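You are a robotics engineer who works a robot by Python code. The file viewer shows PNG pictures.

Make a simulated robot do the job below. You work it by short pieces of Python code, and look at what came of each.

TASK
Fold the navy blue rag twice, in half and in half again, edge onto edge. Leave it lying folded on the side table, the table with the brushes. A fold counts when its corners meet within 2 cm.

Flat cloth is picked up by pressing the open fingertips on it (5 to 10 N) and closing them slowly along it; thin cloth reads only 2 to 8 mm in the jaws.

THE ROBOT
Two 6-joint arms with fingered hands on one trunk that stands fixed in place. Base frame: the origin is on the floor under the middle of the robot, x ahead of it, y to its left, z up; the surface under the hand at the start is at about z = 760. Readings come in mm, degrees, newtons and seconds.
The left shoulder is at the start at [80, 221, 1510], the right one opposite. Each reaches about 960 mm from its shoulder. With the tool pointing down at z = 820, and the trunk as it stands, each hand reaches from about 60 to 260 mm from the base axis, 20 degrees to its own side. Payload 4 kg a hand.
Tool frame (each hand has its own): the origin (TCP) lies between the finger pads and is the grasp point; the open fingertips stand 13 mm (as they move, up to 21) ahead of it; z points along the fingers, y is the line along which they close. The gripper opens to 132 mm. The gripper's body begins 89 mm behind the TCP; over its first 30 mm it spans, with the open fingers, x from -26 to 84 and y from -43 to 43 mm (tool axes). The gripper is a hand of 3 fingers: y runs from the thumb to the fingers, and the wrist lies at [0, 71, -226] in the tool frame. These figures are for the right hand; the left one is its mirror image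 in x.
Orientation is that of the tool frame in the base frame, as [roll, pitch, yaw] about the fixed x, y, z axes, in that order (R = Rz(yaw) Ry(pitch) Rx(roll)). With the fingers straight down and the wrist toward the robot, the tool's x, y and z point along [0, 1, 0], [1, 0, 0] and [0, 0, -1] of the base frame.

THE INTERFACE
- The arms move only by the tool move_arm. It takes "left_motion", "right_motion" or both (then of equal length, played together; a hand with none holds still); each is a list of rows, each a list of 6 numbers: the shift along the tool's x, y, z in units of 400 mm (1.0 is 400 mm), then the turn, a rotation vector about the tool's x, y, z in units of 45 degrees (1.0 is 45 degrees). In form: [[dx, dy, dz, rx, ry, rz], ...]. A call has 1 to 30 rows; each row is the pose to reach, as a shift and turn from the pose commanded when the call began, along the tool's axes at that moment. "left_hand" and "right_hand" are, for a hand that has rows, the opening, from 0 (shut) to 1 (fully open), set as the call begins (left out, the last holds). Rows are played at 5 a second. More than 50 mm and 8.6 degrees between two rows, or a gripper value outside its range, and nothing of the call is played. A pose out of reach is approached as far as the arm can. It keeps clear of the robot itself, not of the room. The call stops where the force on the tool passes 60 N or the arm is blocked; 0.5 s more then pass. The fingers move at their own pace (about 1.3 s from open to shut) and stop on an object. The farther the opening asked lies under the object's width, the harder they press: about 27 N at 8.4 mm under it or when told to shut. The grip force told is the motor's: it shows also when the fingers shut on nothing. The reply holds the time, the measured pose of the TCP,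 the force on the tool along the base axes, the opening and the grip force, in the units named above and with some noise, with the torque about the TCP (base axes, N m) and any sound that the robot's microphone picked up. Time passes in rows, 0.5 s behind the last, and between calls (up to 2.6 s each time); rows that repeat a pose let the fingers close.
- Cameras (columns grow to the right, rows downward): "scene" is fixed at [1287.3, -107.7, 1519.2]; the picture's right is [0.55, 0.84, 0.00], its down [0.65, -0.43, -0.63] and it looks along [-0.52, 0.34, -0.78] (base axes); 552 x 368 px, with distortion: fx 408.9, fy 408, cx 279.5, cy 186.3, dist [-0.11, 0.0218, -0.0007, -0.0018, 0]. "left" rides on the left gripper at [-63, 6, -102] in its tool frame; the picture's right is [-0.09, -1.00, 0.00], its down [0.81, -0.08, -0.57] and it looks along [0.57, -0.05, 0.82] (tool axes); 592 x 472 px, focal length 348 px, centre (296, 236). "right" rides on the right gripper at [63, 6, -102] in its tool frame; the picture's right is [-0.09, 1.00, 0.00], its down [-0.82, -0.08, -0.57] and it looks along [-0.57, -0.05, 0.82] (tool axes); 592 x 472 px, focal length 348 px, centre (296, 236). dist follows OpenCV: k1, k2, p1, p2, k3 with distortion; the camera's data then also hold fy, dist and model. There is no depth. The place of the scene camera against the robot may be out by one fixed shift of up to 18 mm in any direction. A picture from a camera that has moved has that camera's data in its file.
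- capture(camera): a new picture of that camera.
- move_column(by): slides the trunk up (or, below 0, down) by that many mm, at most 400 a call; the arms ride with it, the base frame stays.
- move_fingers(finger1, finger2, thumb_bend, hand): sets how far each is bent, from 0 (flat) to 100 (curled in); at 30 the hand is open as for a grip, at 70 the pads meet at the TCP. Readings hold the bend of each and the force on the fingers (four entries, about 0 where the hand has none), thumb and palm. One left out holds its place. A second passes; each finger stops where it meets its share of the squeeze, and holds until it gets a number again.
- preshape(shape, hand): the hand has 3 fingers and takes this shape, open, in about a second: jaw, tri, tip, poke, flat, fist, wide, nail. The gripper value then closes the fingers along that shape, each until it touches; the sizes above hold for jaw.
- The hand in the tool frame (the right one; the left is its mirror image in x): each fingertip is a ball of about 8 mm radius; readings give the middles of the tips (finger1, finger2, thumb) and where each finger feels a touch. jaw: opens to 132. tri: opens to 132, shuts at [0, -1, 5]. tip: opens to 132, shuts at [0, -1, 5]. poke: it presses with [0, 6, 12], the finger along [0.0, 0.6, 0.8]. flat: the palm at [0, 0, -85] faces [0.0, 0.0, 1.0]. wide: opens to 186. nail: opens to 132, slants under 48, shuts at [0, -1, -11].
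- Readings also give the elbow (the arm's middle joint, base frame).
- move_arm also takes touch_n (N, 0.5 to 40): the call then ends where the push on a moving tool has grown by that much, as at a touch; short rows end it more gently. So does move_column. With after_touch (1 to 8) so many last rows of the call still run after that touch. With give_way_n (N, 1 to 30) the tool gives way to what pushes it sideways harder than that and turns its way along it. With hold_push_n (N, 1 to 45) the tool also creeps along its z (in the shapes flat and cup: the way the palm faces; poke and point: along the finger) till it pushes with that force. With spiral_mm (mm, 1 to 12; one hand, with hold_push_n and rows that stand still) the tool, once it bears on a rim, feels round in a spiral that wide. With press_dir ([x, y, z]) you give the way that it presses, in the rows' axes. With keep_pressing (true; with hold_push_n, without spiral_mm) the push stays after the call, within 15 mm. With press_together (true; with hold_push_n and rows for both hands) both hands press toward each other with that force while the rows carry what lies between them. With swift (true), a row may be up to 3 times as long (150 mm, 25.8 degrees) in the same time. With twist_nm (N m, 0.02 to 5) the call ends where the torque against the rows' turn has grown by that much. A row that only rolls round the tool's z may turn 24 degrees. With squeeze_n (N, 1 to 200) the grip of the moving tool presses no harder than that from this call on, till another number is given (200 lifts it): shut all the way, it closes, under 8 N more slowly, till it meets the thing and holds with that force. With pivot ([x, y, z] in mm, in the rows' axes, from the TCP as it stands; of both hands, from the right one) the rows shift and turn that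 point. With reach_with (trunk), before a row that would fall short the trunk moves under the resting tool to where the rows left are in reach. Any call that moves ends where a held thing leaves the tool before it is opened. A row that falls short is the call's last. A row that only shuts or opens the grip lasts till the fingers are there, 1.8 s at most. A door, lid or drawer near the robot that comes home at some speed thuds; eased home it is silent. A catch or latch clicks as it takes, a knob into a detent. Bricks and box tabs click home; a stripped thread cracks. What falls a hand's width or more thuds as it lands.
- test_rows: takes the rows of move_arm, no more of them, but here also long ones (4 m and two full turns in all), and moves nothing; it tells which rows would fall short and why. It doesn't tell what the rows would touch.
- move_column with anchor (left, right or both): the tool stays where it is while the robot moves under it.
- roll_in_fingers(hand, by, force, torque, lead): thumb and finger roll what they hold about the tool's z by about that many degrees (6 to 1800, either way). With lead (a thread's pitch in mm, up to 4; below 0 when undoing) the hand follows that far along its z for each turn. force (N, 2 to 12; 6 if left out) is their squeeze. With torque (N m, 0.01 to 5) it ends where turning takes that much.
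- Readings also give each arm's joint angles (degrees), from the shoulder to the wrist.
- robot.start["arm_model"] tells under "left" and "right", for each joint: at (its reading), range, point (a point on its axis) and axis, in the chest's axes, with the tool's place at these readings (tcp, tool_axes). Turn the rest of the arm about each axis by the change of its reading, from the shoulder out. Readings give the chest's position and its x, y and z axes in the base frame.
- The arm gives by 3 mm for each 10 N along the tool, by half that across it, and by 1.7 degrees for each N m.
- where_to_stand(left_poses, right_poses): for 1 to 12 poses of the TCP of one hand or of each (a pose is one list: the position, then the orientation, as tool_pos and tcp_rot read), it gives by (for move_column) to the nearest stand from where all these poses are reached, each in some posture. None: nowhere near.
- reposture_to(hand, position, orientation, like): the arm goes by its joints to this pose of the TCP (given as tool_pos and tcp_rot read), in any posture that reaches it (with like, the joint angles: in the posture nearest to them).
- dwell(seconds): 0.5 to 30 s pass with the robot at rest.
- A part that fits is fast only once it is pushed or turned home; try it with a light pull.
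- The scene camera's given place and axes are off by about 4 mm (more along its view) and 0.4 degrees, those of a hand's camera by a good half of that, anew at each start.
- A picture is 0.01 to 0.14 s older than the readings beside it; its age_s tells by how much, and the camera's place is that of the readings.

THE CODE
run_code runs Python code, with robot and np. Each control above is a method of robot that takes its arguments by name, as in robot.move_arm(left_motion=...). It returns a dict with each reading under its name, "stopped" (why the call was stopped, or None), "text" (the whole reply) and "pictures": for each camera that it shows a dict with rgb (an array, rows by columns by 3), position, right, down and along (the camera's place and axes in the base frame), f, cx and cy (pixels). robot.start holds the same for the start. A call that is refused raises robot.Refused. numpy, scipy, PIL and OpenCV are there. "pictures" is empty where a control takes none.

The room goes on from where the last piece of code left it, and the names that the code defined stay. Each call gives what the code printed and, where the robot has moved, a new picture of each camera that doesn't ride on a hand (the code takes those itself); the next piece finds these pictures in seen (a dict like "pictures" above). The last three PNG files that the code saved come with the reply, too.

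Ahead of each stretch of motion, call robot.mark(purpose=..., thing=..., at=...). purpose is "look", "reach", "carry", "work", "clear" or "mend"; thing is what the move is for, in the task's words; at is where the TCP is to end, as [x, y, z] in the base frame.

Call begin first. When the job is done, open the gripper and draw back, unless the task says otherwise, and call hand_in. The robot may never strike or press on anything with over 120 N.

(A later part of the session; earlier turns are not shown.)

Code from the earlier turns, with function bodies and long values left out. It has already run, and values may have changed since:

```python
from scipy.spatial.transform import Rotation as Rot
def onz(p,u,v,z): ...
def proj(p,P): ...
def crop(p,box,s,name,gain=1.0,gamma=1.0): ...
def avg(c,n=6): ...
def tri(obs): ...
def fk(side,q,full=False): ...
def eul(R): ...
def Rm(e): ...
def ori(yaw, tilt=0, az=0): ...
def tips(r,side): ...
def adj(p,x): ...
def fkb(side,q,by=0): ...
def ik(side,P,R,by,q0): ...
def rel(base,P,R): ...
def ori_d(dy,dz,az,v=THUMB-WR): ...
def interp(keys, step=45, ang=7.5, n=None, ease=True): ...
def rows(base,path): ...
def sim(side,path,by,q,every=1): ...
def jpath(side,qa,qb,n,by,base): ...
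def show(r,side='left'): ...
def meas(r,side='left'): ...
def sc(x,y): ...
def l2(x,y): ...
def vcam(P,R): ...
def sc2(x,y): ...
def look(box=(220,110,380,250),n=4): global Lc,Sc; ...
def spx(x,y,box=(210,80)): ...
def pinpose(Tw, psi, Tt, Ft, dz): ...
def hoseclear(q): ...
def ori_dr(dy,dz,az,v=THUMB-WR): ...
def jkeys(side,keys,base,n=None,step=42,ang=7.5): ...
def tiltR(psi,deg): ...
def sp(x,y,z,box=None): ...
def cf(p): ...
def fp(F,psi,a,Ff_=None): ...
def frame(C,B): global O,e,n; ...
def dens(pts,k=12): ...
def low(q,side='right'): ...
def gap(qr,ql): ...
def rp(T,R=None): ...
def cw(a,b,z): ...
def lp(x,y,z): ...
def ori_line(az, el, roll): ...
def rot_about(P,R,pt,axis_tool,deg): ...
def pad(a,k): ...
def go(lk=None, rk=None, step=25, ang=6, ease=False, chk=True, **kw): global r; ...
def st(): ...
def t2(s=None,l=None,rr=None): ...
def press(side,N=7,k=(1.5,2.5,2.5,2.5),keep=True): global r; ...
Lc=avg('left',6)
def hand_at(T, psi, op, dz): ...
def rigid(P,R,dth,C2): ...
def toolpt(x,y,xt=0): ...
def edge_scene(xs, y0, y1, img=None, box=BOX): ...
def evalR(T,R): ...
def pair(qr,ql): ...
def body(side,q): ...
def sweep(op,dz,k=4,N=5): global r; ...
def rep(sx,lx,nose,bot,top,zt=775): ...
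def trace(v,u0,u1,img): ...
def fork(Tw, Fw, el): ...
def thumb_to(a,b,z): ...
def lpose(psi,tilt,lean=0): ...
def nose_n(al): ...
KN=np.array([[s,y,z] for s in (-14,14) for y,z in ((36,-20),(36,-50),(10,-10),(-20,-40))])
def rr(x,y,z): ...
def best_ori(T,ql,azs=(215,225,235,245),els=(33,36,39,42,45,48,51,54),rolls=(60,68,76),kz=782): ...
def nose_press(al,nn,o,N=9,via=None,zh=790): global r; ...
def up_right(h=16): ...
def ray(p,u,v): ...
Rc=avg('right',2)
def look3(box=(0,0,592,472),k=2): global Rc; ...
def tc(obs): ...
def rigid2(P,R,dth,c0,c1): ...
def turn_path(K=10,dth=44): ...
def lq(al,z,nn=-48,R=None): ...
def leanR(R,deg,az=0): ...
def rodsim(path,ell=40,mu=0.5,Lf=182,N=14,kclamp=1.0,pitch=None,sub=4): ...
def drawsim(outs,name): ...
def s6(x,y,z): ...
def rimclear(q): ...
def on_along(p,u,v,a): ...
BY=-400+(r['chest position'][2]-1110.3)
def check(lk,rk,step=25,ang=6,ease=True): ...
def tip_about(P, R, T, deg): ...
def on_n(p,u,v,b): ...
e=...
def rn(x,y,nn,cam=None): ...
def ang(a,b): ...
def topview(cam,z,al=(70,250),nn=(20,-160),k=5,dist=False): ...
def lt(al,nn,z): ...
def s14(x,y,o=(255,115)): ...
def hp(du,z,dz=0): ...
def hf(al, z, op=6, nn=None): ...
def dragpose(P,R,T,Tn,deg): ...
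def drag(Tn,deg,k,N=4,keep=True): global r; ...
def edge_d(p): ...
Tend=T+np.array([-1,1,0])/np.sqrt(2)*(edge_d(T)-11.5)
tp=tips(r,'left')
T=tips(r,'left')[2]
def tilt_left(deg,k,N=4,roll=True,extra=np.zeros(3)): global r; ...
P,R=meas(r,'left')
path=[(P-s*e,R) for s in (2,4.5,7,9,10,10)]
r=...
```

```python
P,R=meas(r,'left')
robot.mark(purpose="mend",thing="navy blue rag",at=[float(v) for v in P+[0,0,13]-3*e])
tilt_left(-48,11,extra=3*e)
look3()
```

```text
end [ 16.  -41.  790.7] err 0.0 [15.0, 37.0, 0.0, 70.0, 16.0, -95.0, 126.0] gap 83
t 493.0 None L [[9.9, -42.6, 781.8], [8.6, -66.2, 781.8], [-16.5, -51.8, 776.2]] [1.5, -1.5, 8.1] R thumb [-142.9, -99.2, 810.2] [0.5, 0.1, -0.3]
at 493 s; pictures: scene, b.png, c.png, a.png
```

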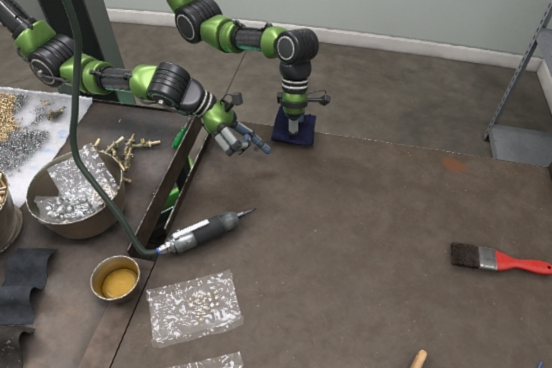

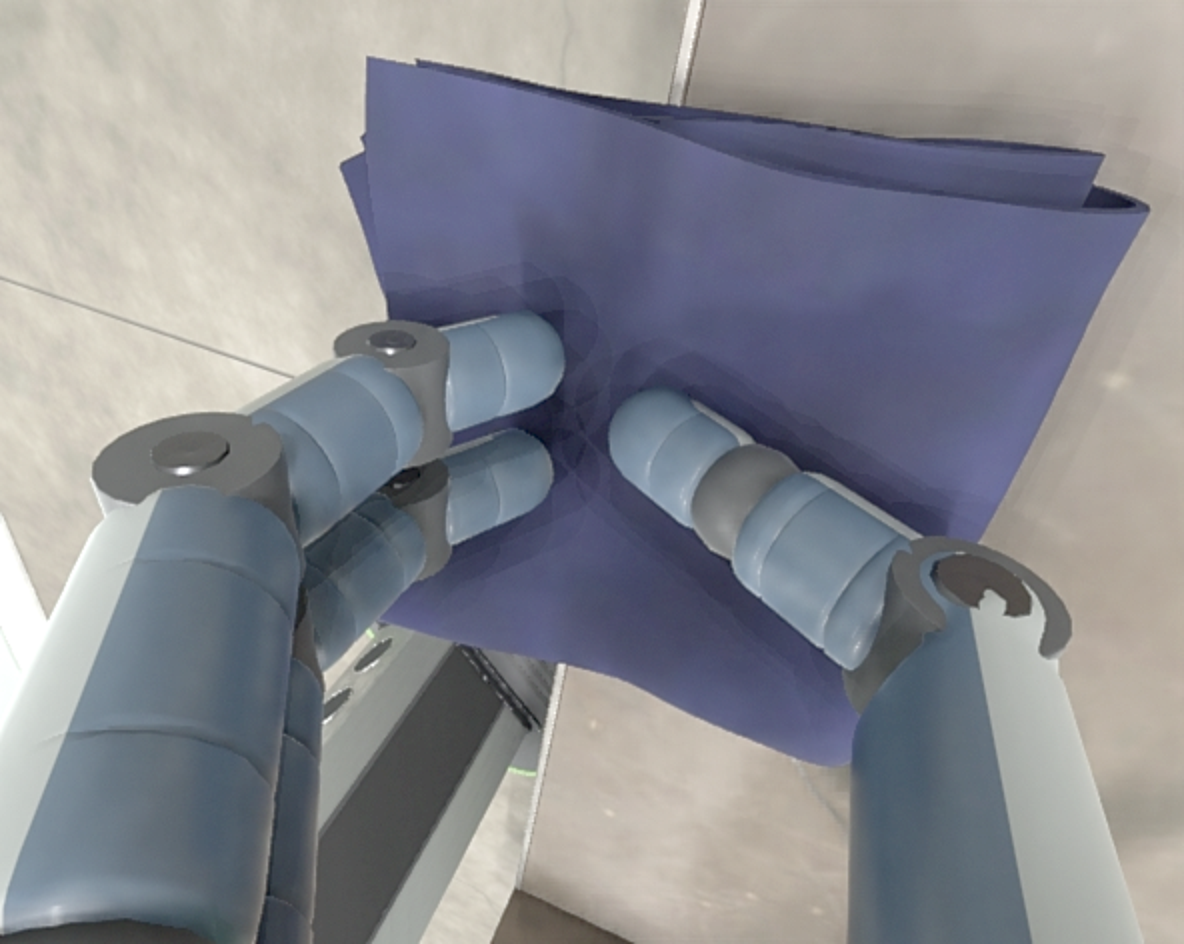

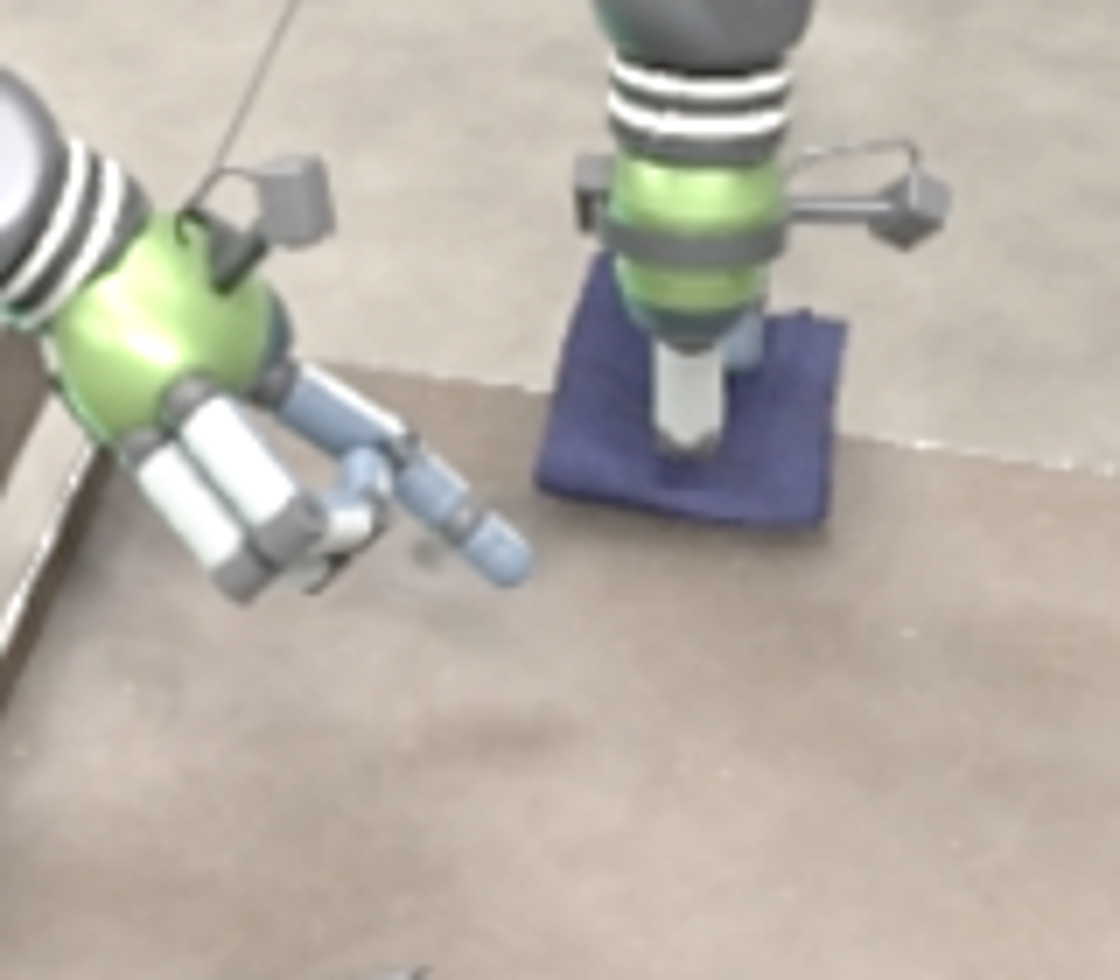

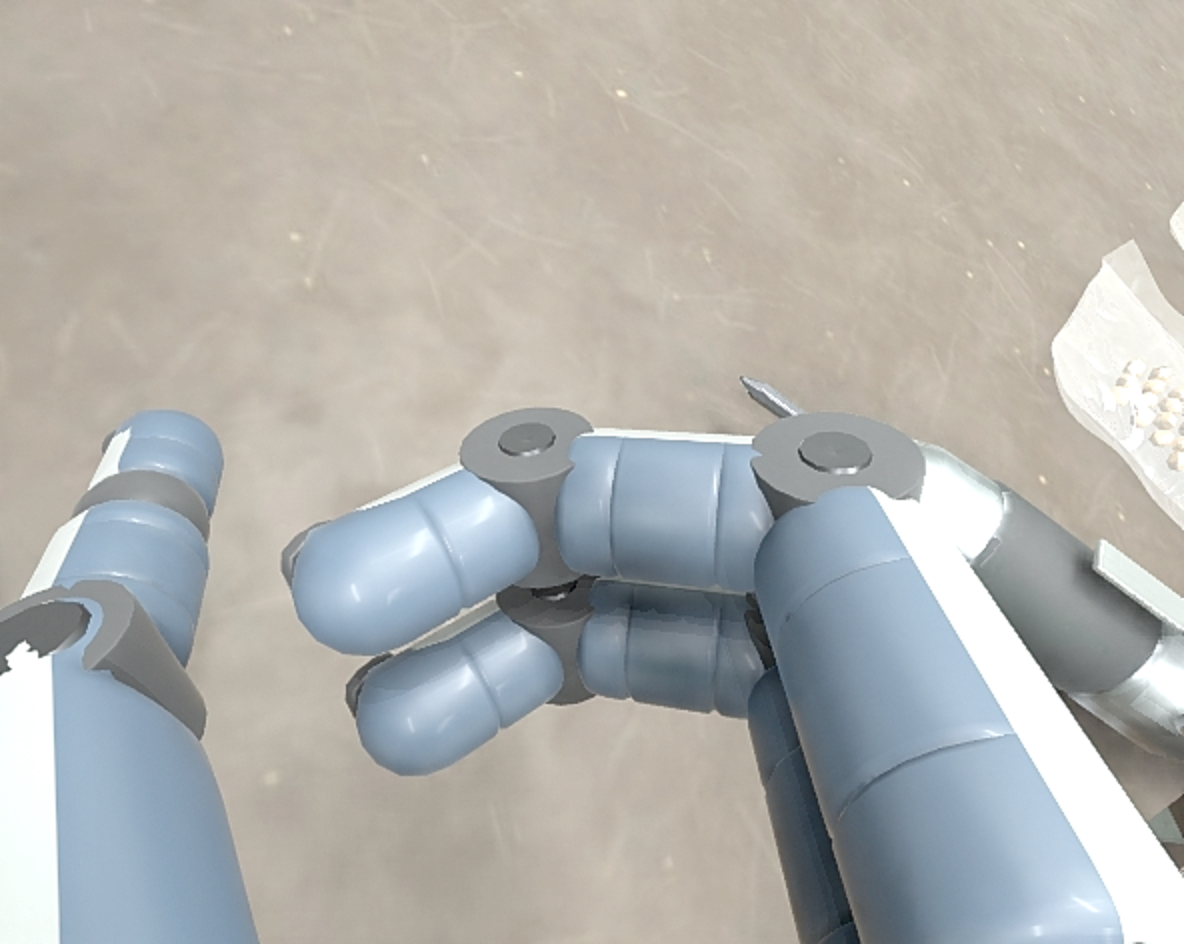

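```python
print('C',t2(l=(367,57),s=(848,322)),'D',t2(l=(341,165),s=(806,310)))
print('outer nose',t2(l=(1149,208),s=(820,525)),'hem nose',t2(l=(845,765),s=(538,480)))
print('nose',[lp(*p,775).tolist() for p in [(1095,310),(1040,425),(978,538)]])
LH=14
P,R=meas(r,'right'); ql=np.array(r['left_joint angles']); qr0=np.array(r['right_joint angles'])
for T in [(-5,-160,792),(-20,-165,795),(-70,-100,779),(-70,-60,779),(-70,-20,779)]:
    for o in [(215,22,92),(225,24,92),(232,30,92),(232,40,95),(245,36,95)]:
        P_,R_=rp(cw(*T),ori_line(*o)); q,er=ik('right',P_,R_,BY,qr0)
        print(T,o,round(er,1),'gap',gap(q,ql),'rim',rimclear(q),'low',low(q),'hose',hoseclear(q)[0],'kn',round((P_+KN@R_.T)[:,2].min()),q.round().tolist())
```

```text
C ([40.7, -4.0, 778.5], 0.4) D ([50.2, -21.9, 773.2], 0.2)
outer nose ([-67.3, 0.3, 774.4], 1.4) hem nose ([-70.2, -104.9, 781.9], 3.3)
nose [[-67.9, -14.1, 775.0], [-69.6, -31.6, 775.0], [-70.6, -53.1, 775.0]]
(-5, -160, 792) (215, 22, 92) 0.0 gap 30 rim 18 low 830 hose 286 kn 803 [-54.0, 15.0, 0.0, 82.0, -19.0, -31.0, 112.0]
(-5, -160, 792) (225, 24, 92) 0.0 gap 50 rim 18 low 829 hose 248 kn 805 [-48.0, 14.0, 0.0, 84.0, 8.0, -33.0, 82.0]
(-5, -160, 792) (232, 30, 92) 0.0 gap 49 rim 31 low 835 hose 215 kn 811 [-45.0, 17.0, 0.0, 85.0, 20.0, -45.0, 70.0]
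(-5, -160, 792) (232, 40, 95) 0.0 gap 28 rim 52 low 849 hose 207 kn 822 [-45.0, 22.0, 0.0, 84.0, 15.0, -58.0, 72.0]
(-5, -160, 792) (245, 36, 95) 0.0 gap 44 rim 45 low 849 hose 169 kn 819 [-40.0, 22.0, 0.0, 81.0, 32.0, -60.0, 51.0]
(-20, -165, 795) (215, 22, 92) 0.0 gap 43 rim 17 low 828 hose 274 kn 806 [-52.0, 14.0, 0.0, 84.0, -16.0, -31.0, 108.0]
(-20, -165, 795) (225, 24, 92) 0.0 gap 61 rim 21 low 827 hose 235 kn 808 [-46.0, 14.0, 0.0, 86.0, 11.0, -34.0, 79.0]
(-20, -165, 795) (232, 30, 92) 0.0 gap 59 rim 33 low 833 hose 202 kn 814 [-43.0, 16.0, 0.0, 86.0, 21.0, -46.0, 68.0]
(-20, -165, 795) (232, 40, 95) 0.0 gap 39 rim 54 low 847 hose 193 kn 825 [-44.0, 21.0, 0.0, 85.0, 16.0, -60.0, 71.0]
(-20, -165, 795) (245, 36, 95) 0.0 gap 56 rim 47 low 847 hose 156 kn 822 [-38.0, 22.0, 0.0, 83.0, 33.0, -61.0, 49.0]
(-70, -100, 779) (215, 22, 92) 0.0 gap 36 rim 25 low 852 hose 233 kn 790 [-46.0, 25.0, 0.0, 65.0, -6.0, -22.0, 98.0]
(-70, -100, 779) (225, 24, 92) 0.0 gap 36 rim 32 low 855 hose 197 kn 792 [-41.0, 25.0, 0.0, 67.0, 24.0, -28.0, 65.0]
(-70, -100, 779) (232, 30, 92) 0.0 gap 36 rim 47 low 868 hose 167 kn 798 [-38.0, 28.0, 0.0, 66.0, 31.0, -40.0, 56.0]
(-70, -100, 779) (232, 40, 95) 0.0 gap 36 rim 71 low 887 hose 160 kn 809 [-39.0, 33.0, 0.0, 65.0, 22.0, -52.0, 62.0]
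(-70, -100, 779) (245, 36, 95) 0.0 gap 36 rim 66 low 893 hose 126 kn 806 [-34.0, 34.0, 0.0, 60.0, 40.0, -55.0, 38.0]
(-70, -60, 779) (215, 22, 92) 0.0 gap 14 rim 35 low 874 hose 226 kn 790 [-46.0, 33.0, 0.0, 52.0, -8.0, -17.0, 99.0]
(-70, -60, 779) (225, 24, 92) 0.0 gap 14 rim 41 low 876 hose 193 kn 792 [-41.0, 33.0, 0.0, 54.0, 28.0, -24.0, 60.0]
(-70, -60, 779) (232, 30, 92) 0.0 gap 14 rim 63 low 893 hose 166 kn 798 [-39.0, 36.0, 0.0, 53.0, 34.0, -36.0, 52.0]
(-70, -60, 779) (232, 40, 95) 0.0 gap 13 rim 97 low 921 hose 158 kn 809 [-39.0, 41.0, 0.0, 50.0, 24.0, -46.0, 59.0]
(-70, -60, 779) (245, 36, 95) 0.0 gap 14 rim 87 low 925 hose 124 kn 806 [-35.0, 44.0, 0.0, 43.0, 43.0, -49.0, 33.0]
(-70, -20, 779) (215, 22, 92) 0.0 gap -11 rim 42 low 914 hose 211 kn 790 [-46.0, 45.0, 0.0, 30.0, -17.0, -8.0, 109.0]
(-70, -20, 779) (225, 24, 92) 0.0 gap -7 rim 51 low 913 hose 182 kn 792 [-41.0, 44.0, 0.0, 33.0, 42.0, -16.0, 46.0]
(-70, -20, 779) (232, 30, 92) 0.0 gap -5 rim 79 low 934 hose 155 kn 798 [-39.0, 48.0, 0.0, 31.0, 44.0, -28.0, 41.0]
(-70, -20, 779) (232, 40, 95) 0.0 gap -12 rim 121 low 978 hose 143 kn 809 [-39.0, 56.0, 0.0, 21.0, 31.0, -34.0, 50.0]
(-70, -20, 779) (245, 36, 95) 9.6 gap 3 rim 109 low 989 hose 108 kn 806 [-35.0, 60.0, 0.0, 12.0, 54.0, -38.0, 18.0]
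at 493 s; pictures: none, as the robot has not moved
```

```python
rk=[rp(cw(-85,-145,812),ori_line(230,33,93)),rp(cw(-8,-162,797),ori_line(226,26,92))]
robot.mark(purpose="look",thing="navy blue rag",at=[float(v) for v in rk[-1][0]])
go(rk=rk,step=25,ease=True)
look3()
```

```text
rows 9 err 0.0 gap 48.0 hose 103.0 low 829.0
t 495.3 None L [[9.6, -42.7, 782.1], [8.9, -65.4, 782.4], [-16.0, -52.5, 776.6]] [0.0, -0.2, 7.0] R thumb [-8.7, -160.9, 795.3] [0.2, 0.1, 0.8]
at 495 s; pictures: scene, b.png, c.png, a.png
```

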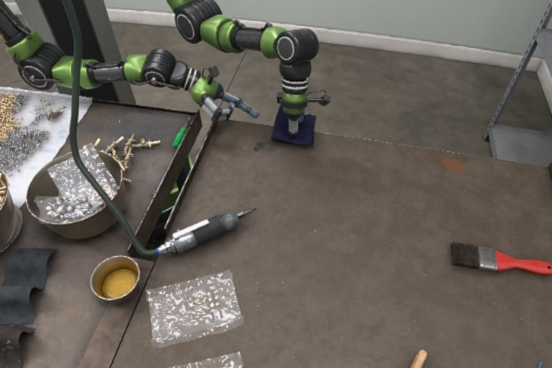

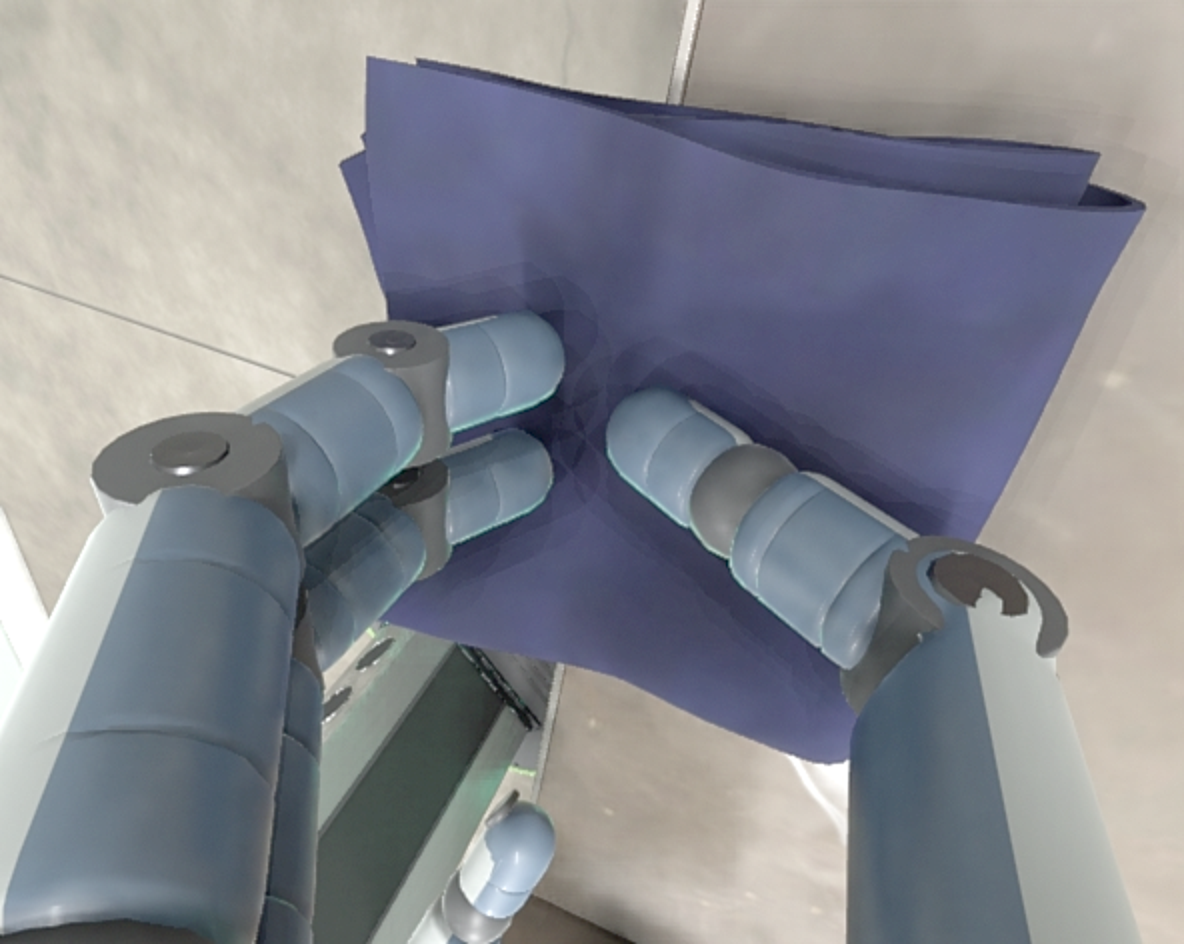

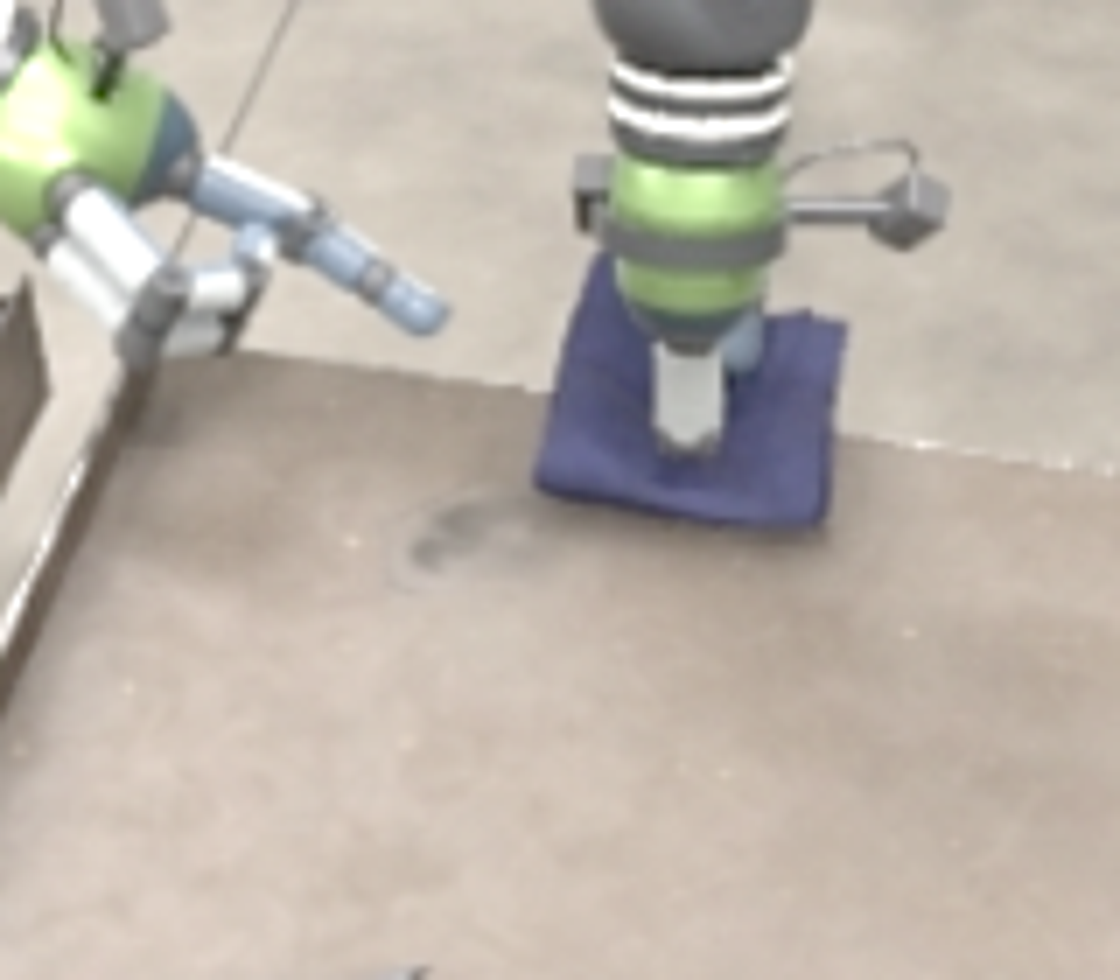

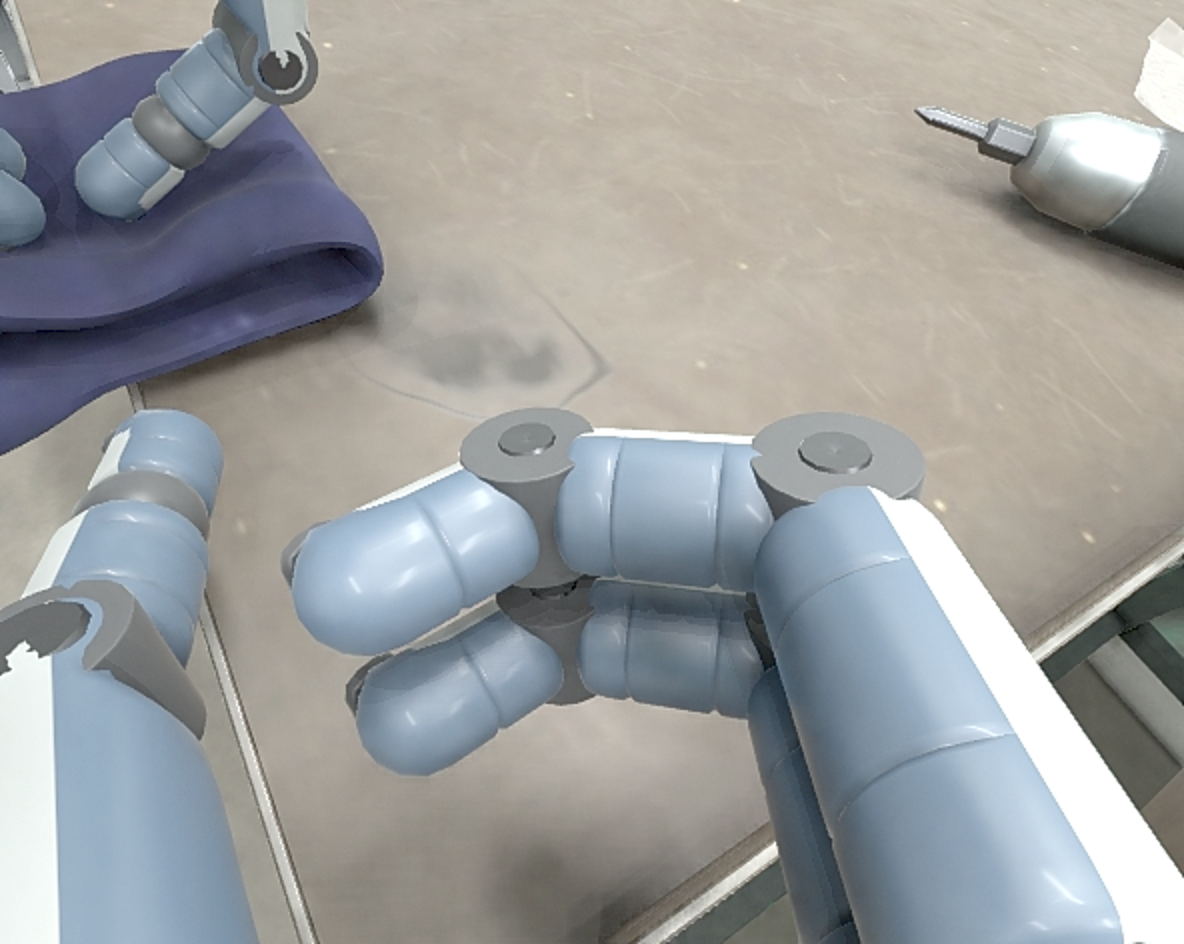

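```python
import inspect
look3()
st()
```

```text
t 495.3 None L [[9.6, -42.7, 782.1], [8.9, -65.4, 782.4], [-16.0, -52.5, 776.6]] [0.0, -0.2, 7.0] R thumb [-8.7, -160.9, 795.3] [0.2, 0.1, 0.8]
at 495 s; pictures: b.png, c.png, a.png
```

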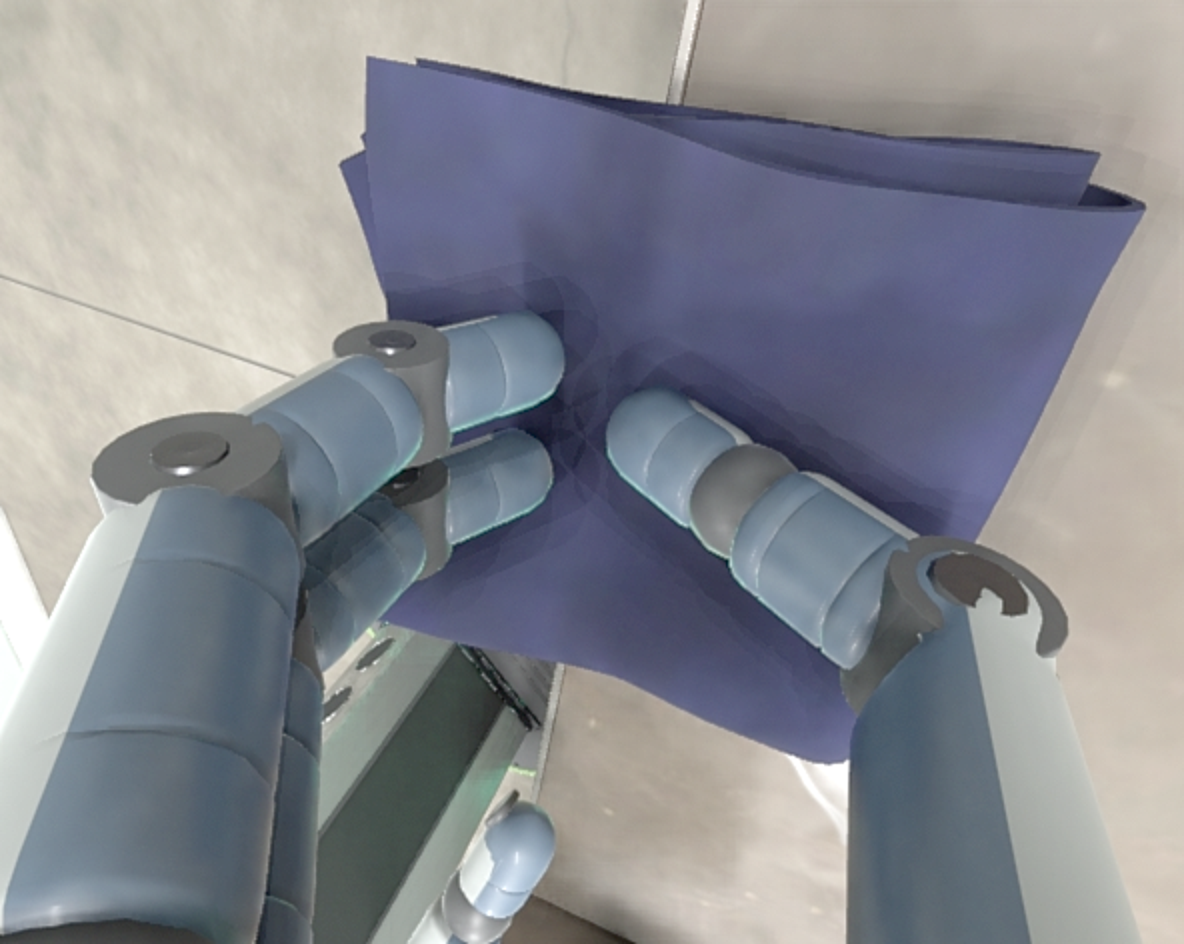

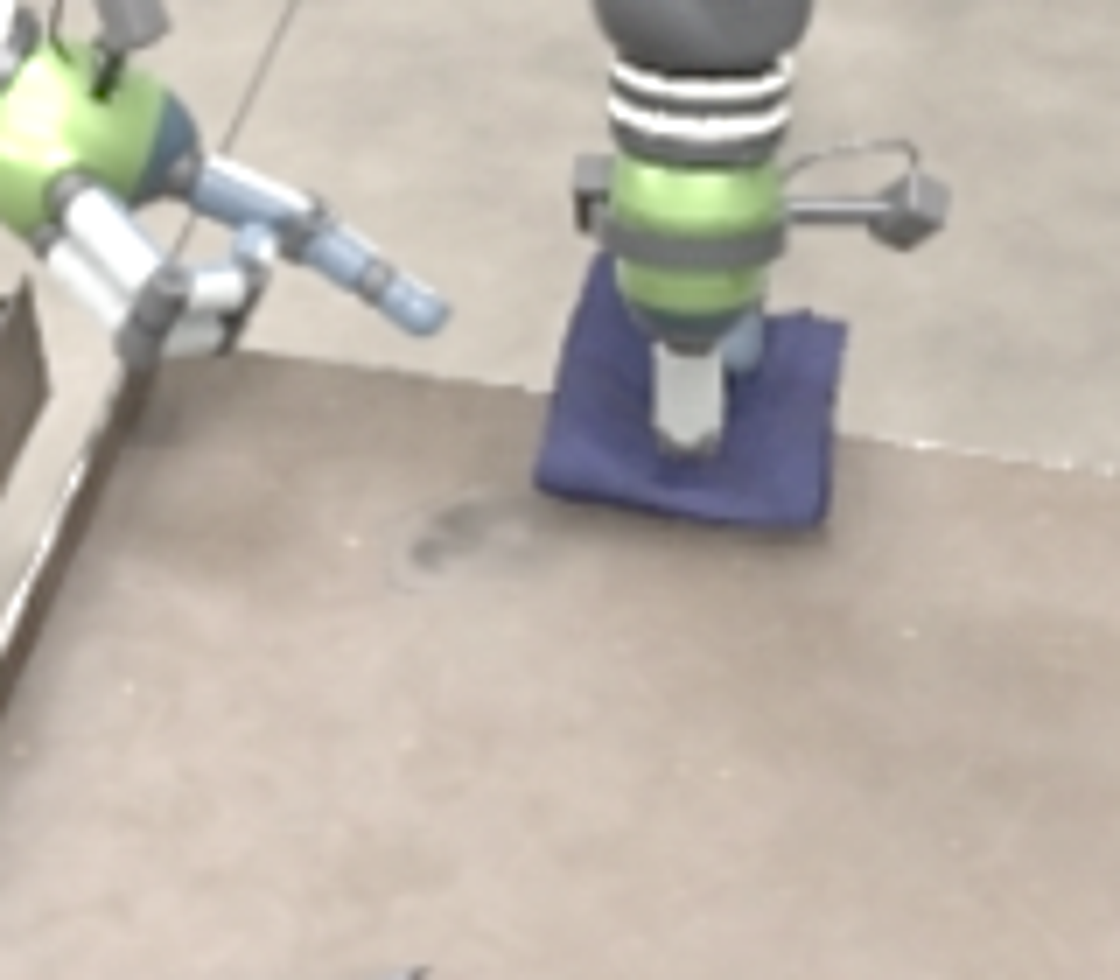

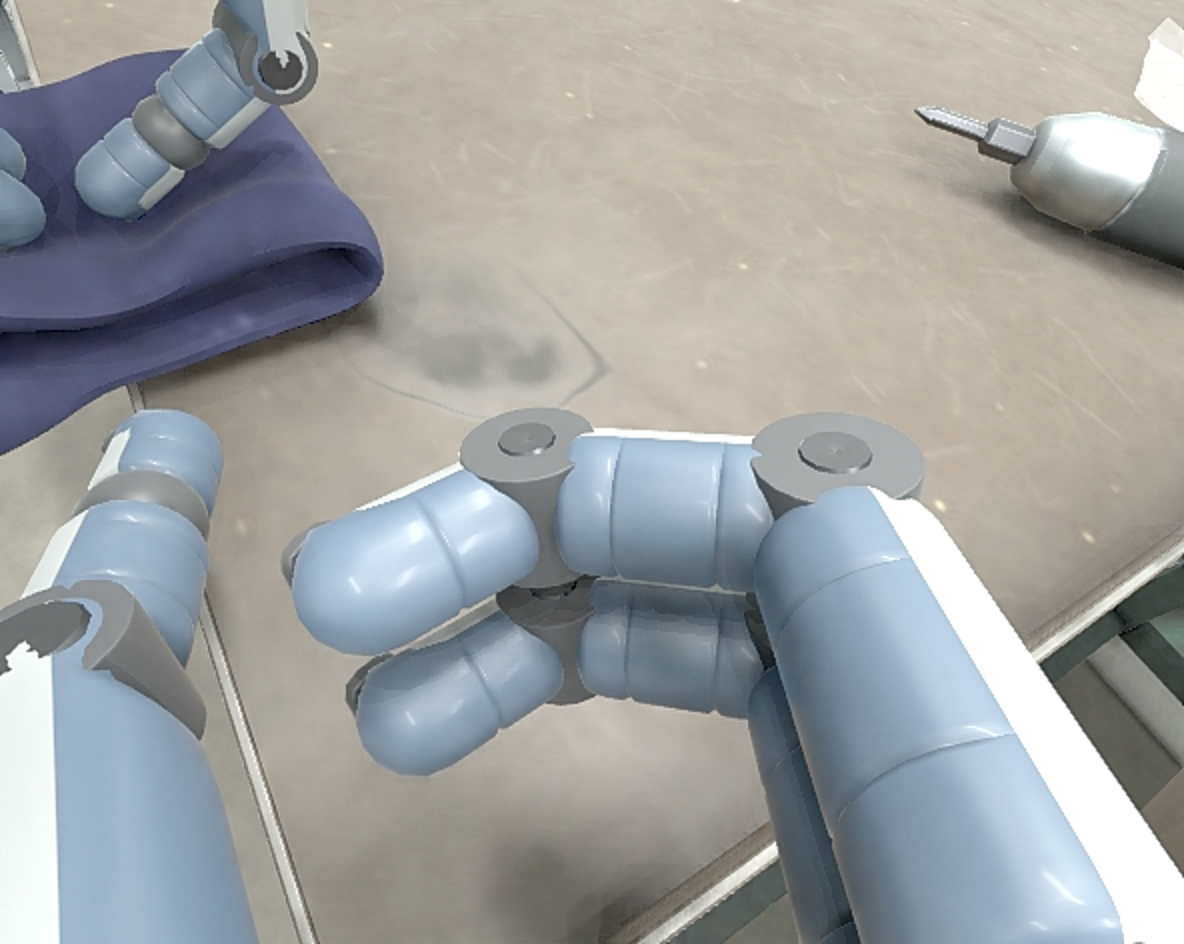

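```python
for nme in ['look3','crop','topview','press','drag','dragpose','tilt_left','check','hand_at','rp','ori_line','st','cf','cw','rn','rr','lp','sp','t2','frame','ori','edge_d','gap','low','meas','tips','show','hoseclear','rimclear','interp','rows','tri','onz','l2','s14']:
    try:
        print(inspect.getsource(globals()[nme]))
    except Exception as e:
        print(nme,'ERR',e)
print(r['text'])
```

```text
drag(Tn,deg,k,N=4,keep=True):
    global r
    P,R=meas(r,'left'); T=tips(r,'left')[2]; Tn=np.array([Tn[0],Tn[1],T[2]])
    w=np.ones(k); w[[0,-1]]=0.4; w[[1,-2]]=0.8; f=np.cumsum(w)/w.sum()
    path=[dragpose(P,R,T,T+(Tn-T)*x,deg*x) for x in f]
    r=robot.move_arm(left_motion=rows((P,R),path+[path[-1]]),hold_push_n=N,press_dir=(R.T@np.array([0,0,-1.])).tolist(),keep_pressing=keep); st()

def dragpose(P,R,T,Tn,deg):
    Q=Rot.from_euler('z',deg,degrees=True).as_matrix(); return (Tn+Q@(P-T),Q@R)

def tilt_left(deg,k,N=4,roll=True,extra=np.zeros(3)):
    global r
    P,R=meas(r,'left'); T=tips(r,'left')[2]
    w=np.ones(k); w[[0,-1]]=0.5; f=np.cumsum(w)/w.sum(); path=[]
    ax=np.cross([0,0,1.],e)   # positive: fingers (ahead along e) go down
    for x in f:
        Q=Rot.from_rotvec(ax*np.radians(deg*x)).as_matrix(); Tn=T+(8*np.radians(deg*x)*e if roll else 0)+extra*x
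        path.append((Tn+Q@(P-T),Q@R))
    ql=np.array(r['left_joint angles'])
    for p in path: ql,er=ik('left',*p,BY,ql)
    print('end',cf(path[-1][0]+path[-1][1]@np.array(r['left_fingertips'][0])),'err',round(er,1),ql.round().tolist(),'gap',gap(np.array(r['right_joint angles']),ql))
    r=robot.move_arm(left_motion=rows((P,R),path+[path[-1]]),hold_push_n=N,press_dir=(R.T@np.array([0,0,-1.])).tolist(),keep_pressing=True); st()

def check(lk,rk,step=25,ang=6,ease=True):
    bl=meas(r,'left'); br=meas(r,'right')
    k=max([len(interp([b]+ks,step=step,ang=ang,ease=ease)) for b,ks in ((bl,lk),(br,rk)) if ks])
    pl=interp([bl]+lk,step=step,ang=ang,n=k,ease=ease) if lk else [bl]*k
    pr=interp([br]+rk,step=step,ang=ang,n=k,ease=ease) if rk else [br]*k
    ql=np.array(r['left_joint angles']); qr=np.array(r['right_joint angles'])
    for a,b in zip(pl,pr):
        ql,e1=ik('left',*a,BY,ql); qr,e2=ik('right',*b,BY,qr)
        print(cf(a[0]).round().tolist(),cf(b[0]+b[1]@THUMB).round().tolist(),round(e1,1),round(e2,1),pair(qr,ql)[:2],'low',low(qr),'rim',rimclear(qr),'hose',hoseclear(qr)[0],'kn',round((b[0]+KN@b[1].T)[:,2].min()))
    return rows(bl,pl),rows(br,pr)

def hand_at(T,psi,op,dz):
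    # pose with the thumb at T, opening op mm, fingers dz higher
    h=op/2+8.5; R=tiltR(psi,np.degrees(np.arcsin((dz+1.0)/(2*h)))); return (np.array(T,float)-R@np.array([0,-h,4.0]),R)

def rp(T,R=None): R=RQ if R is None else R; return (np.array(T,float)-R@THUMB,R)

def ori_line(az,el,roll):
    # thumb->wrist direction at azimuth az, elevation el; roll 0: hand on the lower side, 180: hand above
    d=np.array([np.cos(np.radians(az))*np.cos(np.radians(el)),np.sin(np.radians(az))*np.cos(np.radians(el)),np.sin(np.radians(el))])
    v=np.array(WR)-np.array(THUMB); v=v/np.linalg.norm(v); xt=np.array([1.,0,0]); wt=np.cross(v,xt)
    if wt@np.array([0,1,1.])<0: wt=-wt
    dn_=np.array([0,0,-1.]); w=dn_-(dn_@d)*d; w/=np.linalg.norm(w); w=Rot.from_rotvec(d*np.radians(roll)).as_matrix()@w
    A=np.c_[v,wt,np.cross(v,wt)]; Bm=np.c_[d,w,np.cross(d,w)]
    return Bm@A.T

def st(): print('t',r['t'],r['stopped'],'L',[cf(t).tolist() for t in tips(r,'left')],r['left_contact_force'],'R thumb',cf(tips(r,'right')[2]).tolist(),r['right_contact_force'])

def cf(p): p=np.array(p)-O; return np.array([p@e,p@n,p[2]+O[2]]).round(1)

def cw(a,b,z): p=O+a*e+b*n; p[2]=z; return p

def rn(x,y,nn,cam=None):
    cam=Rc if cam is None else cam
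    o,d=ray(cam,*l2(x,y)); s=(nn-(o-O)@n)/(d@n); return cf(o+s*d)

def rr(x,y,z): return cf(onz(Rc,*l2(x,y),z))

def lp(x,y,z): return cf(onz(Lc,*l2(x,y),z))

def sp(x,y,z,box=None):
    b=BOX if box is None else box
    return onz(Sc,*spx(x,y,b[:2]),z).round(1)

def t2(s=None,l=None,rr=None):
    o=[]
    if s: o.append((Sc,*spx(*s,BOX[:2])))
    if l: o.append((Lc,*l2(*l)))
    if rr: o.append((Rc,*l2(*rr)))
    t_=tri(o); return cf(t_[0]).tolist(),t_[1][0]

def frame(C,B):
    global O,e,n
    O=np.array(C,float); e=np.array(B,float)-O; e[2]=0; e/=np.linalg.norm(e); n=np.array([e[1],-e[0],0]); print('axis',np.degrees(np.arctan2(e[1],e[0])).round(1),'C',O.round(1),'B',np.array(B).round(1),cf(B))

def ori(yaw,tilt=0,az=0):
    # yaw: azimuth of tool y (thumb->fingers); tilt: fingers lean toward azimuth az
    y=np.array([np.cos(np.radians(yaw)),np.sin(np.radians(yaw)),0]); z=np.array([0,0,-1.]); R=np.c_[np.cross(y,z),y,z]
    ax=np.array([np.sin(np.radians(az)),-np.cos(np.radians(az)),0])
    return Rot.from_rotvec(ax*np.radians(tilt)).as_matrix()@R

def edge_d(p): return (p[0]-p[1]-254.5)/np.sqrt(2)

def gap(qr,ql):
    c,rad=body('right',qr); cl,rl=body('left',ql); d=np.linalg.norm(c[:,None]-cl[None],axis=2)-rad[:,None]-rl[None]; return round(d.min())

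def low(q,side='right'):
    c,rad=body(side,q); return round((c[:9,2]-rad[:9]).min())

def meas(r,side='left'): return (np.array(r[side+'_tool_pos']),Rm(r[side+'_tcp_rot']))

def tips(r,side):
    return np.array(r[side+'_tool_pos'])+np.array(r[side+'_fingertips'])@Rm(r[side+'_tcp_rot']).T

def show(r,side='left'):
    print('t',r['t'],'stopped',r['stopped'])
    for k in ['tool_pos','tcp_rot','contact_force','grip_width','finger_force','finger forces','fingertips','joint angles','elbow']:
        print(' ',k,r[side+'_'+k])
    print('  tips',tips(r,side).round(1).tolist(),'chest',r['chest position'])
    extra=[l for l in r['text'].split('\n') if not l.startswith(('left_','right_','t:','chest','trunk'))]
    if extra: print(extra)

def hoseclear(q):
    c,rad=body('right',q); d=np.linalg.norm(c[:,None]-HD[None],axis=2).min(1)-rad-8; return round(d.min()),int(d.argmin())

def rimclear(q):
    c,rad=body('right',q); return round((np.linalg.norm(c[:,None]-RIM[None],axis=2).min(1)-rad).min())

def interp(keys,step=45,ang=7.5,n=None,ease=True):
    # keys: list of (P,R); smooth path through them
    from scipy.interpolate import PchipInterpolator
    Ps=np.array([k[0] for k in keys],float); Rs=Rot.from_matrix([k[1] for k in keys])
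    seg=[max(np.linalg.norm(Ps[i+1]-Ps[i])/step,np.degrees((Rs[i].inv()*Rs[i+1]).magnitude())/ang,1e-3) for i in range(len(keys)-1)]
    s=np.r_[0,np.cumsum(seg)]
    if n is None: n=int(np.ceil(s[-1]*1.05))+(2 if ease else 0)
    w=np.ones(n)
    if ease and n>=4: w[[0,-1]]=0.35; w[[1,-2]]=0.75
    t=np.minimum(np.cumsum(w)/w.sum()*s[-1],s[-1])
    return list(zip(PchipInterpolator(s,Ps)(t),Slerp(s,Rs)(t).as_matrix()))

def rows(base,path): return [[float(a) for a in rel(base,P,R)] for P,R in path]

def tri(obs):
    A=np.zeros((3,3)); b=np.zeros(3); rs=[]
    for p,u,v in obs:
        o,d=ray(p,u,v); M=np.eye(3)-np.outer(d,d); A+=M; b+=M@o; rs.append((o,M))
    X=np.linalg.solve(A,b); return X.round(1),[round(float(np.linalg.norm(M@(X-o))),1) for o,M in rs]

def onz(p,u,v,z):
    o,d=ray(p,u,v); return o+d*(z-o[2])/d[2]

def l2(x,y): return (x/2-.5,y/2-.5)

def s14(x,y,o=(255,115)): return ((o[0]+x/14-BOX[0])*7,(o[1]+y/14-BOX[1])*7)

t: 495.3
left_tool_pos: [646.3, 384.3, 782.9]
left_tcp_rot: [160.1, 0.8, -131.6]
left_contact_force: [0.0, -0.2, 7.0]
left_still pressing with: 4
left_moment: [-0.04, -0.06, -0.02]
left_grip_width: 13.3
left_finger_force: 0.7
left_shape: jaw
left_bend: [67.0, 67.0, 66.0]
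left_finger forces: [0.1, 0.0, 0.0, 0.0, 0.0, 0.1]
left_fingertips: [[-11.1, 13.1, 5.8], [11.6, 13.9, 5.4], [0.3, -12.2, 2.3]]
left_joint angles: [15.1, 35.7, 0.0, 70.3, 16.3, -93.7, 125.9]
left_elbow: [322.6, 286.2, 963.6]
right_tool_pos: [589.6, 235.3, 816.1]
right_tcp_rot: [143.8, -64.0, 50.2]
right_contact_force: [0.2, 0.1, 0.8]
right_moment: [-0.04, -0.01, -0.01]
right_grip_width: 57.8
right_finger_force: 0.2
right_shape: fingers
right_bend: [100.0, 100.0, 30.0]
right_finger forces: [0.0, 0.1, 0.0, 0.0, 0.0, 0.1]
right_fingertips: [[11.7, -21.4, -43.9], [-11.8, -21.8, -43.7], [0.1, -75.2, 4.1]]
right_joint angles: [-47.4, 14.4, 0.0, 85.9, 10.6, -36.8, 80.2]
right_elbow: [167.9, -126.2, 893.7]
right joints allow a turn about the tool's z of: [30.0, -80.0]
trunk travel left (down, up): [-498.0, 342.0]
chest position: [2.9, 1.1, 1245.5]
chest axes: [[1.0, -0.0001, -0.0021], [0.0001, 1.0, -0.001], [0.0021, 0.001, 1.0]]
at 495 s; pictures: none, as the robot has not moved
```

```python
print('Rc',cf(Rc['position']),'Lc',cf(Lc['position']))
CAMP=np.array([63,6,-102.]); CR=np.array([-0.09,1.0,0]); CD=np.array([-0.82,-0.08,-0.57]); CA=np.array([-0.57,-0.05,0.82])
def projR(pose,p):
    P,R=pose; d=R.T@(np.array(p)-P)-CAMP; return (np.array([296+348*(d@CR)/(d@CA),236+348*(d@CD)/(d@CA)])*2).round()
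ql=np.array(r['left_joint angles']); qr=np.array(r['right_joint angles'])
for T,(az,el,ro) in [((30,-150,795),(226,26,92)),((45,-150,795),(226,26,92)),((45,-150,800),(240,26,92)),((60,-140,800),(235,26,92)),((40,-135,810),(240,30,92))]:
    ps=rp(cw(*T),ori_line(az,el,ro)); q,er=ik('right',*ps,BY,qr)
    print(T,az,round(er,1),gap(q,ql),low(q),rimclear(q),'NL',projR(ps,cw(35,-108,745)),'NR',projR(ps,cw(42,-103,790)),'thumb',projR(ps,cw(*T)),'nose',projR(ps,cw(-68,-108,770)))
```

```text
Rc [ -20.6 -251.8  911.6] Lc [-31.3  11.1 881.8]
(30, -150, 795) 226 0.0 19 835 34 NL [176. 453.] NR [ 67. 321.] thumb [179. 459.] nose [535. 292.]
(45, -150, 795) 226 0.0 10 836 41 NL [236. 436.] NR [147. 305.] thumb [179. 459.] nose [579. 281.]
(45, -150, 800) 240 0.0 20 838 34 NL [282. 445.] NR [212. 316.] thumb [179. 459.] nose [643. 352.]
(60, -140, 800) 235 0.0 4 841 46 NL [330. 462.] NR [269. 339.] thumb [179. 459.] nose [678. 346.]
(40, -135, 810) 240 0.0 4 850 56 NL [265. 495.] NR [194. 386.] thumb [179. 459.] nose [630. 408.]
at 495 s; pictures: none, as the robot has not moved
```

```python
PL,RL=meas(r,'left'); TL=tips(r,'left')[2]
def leftat(T,psi=135,tilt=-15,op=16):
    h=op/2+8.5; return hand_at(T,psi,op,-2*h*np.sin(np.radians(tilt))-1)
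for tilt in (0,-15):
  for nL in (-80,-88):
    lp_=leftat(cw(-13,nL,777),135,tilt); qL,eL=ik('left',*lp_,BY,ql)
    res=[]
    for az in range(215,300,10):
        for el in (20,26,34,42):
            for ro in (70,92,110,130):
                ps=rp(cw(-63,-98,779),ori_line(az,el,ro)); q,er=ik('right',*ps,BY,qr)
                kn=(ps[0]+KN@ps[1].T)[:,2].min()
                if er<1 and low(q)>=812 and rimclear(q)>=18 and hoseclear(q)[0]>=25 and kn>775: res.append((gap(q,qL),az,el,ro,low(q),rimclear(q),hoseclear(q)[0],round(kn)))
    res.sort(reverse=True); print(tilt,nL,round(eL,1),qL.round().tolist(),res[:5])
```

```text
0 -80 0.0 [22.0, 26.0, 0.0, 85.0, 36.0, -92.0, 120.0] [(33, 265, 42, 130, 956, 96, 83, 827), (33, 265, 42, 110, 956, 95, 83, 820), (33, 265, 42, 92, 956, 95, 83, 809), (33, 265, 42, 70, 956, 94, 83, 791), (33, 265, 34, 130, 938, 74, 77, 820)]
0 -88 0.0 [22.0, 25.0, 0.0, 87.0, 36.0, -93.0, 121.0] [(31, 265, 42, 130, 956, 96, 83, 827), (31, 265, 42, 110, 956, 95, 83, 820), (31, 265, 42, 92, 956, 95, 83, 809), (31, 265, 42, 70, 956, 94, 83, 791), (31, 265, 34, 130, 938, 74, 77, 820)]
-15 -80 0.0 [16.0, 31.0, 0.0, 79.0, 22.0, -97.0, 124.0] [(23, 265, 42, 130, 956, 96, 83, 827), (23, 265, 42, 110, 956, 95, 83, 820), (23, 265, 42, 92, 956, 95, 83, 809), (23, 265, 42, 70, 956, 94, 83, 791), (23, 265, 34, 130, 938, 74, 77, 820)]
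-15 -88 0.0 [16.0, 30.0, 0.0, 81.0, 22.0, -98.0, 125.0] [(20, 265, 42, 130, 956, 96, 83, 827), (20, 265, 42, 110, 956, 95, 83, 820), (20, 265, 42, 92, 956, 95, 83, 809), (20, 265, 42, 70, 956, 94, 83, 791), (20, 265, 34, 130, 938, 74, 77, 820)]
at 495 s; pictures: none, as the robot has not moved
```

```python
RQ2=ori_line(262,34,105)
for T,o in [((0,-150,802),(255,30,98)),((5,-150,802),(260,30,95))]:
    ps=rp(cw(*T),ori_line(*o)); q,er=ik('right',*ps,BY,qr)
    print(T,o,round(er,1),gap(q,ql),low(q),rimclear(q),hoseclear(q),'NL',projR(ps,cw(35,-108,745)),'NR',projR(ps,cw(42,-103,790)),'nose',projR(ps,cw(-68,-108,770)))
w1=rp(cw(5,-150,802),ori_line(260,30,95))
_=check(None,[w1,rp(cw(-50,-110,805),RQ2),rp(cw(-63,-98,790),RQ2)])
```

```text
(0, -150, 802) (255, 30, 98) 0.0 49 857 47 (144, 12) NL [132. 422.] NR [ 58. 278.] nose [527. 444.]
(5, -150, 802) (260, 30, 95) 0.0 50 865 49 (136, 12) NL [176. 420.] NR [105. 280.] nose [560. 454.]
[-5.0, -53.0, 783.0] [-5.0, -160.0, 795.0] 0.0 0.0 (49, 'cam') low 830 rim 25 hose 234 kn 810
[-5.0, -53.0, 783.0] [1.0, -159.0, 795.0] 0.0 0.0 (47, 'cam') low 831 rim 26 hose 226 kn 810
[-5.0, -53.0, 783.0] [8.0, -157.0, 795.0] 0.0 0.0 (45, 'cam') low 834 rim 28 hose 214 kn 812
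[-5.0, -53.0, 783.0] [12.0, -155.0, 796.0] 0.0 0.0 (45, 'cam') low 838 rim 30 hose 200 kn 813
[-5.0, -53.0, 783.0] [14.0, -153.0, 797.0] 0.0 0.0 (43, 'cam') low 843 rim 34 hose 184 kn 816
[-5.0, -53.0, 783.0] [13.0, -151.0, 798.0] 0.0 0.0 (44, 'cam') low 849 rim 39 hose 167 kn 818
[-5.0, -53.0, 783.0] [10.0, -150.0, 800.0] 0.0 0.0 (47, 'cam') low 857 rim 44 hose 150 kn 821
[-5.0, -53.0, 783.0] [3.0, -149.0, 802.0] 0.0 0.0 (51, 'cam') low 866 rim 50 hose 134 kn 824
[-5.0, -53.0, 783.0] [-11.0, -139.0, 803.0] 0.0 0.0 (48, 'fing') low 878 rim 60 hose 122 kn 829
[-5.0, -53.0, 783.0] [-31.0, -124.0, 806.0] 0.0 0.0 (43, 'fing') low 896 rim 73 hose 105 kn 834
[-5.0, -53.0, 783.0] [-50.0, -110.0, 805.0] 0.0 0.0 (37, 'thumb') low 916 rim 84 hose 93 kn 836
[-5.0, -53.0, 783.0] [-59.0, -102.0, 797.0] 0.0 0.0 (30, 'thumb') low 923 rim 85 hose 86 kn 828
[-5.0, -53.0, 783.0] [-63.0, -98.0, 790.0] 0.0 0.0 (30, 'thumb') low 927 rim 83 hose 84 kn 821
at 495 s; pictures: none, as the robot has not moved
```

```python
w1=rp(cw(28,-152,798),ori_line(255,28,96))
print(projR(w1,cw(35,-108,745)),projR(w1,cw(42,-103,790)))
robot.mark(purpose='look',thing='navy blue rag',at=w1[0].round().tolist())
go(None,[w1],ease=True)
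look3()
```

```text
[250. 434.] [195. 294.]
rows 8 err 0.0 gap 37.0 hose 168.0 low 830.0
t 497.4 None L [[9.6, -42.7, 782.0], [8.9, -65.4, 782.3], [-16.0, -52.5, 776.5]] [0.6, 0.4, 6.2] R thumb [29.0, -153.4, 798.1] [0.1, -0.4, -0.5]
at 497 s; pictures: scene, b.png, c.png, a.png
```

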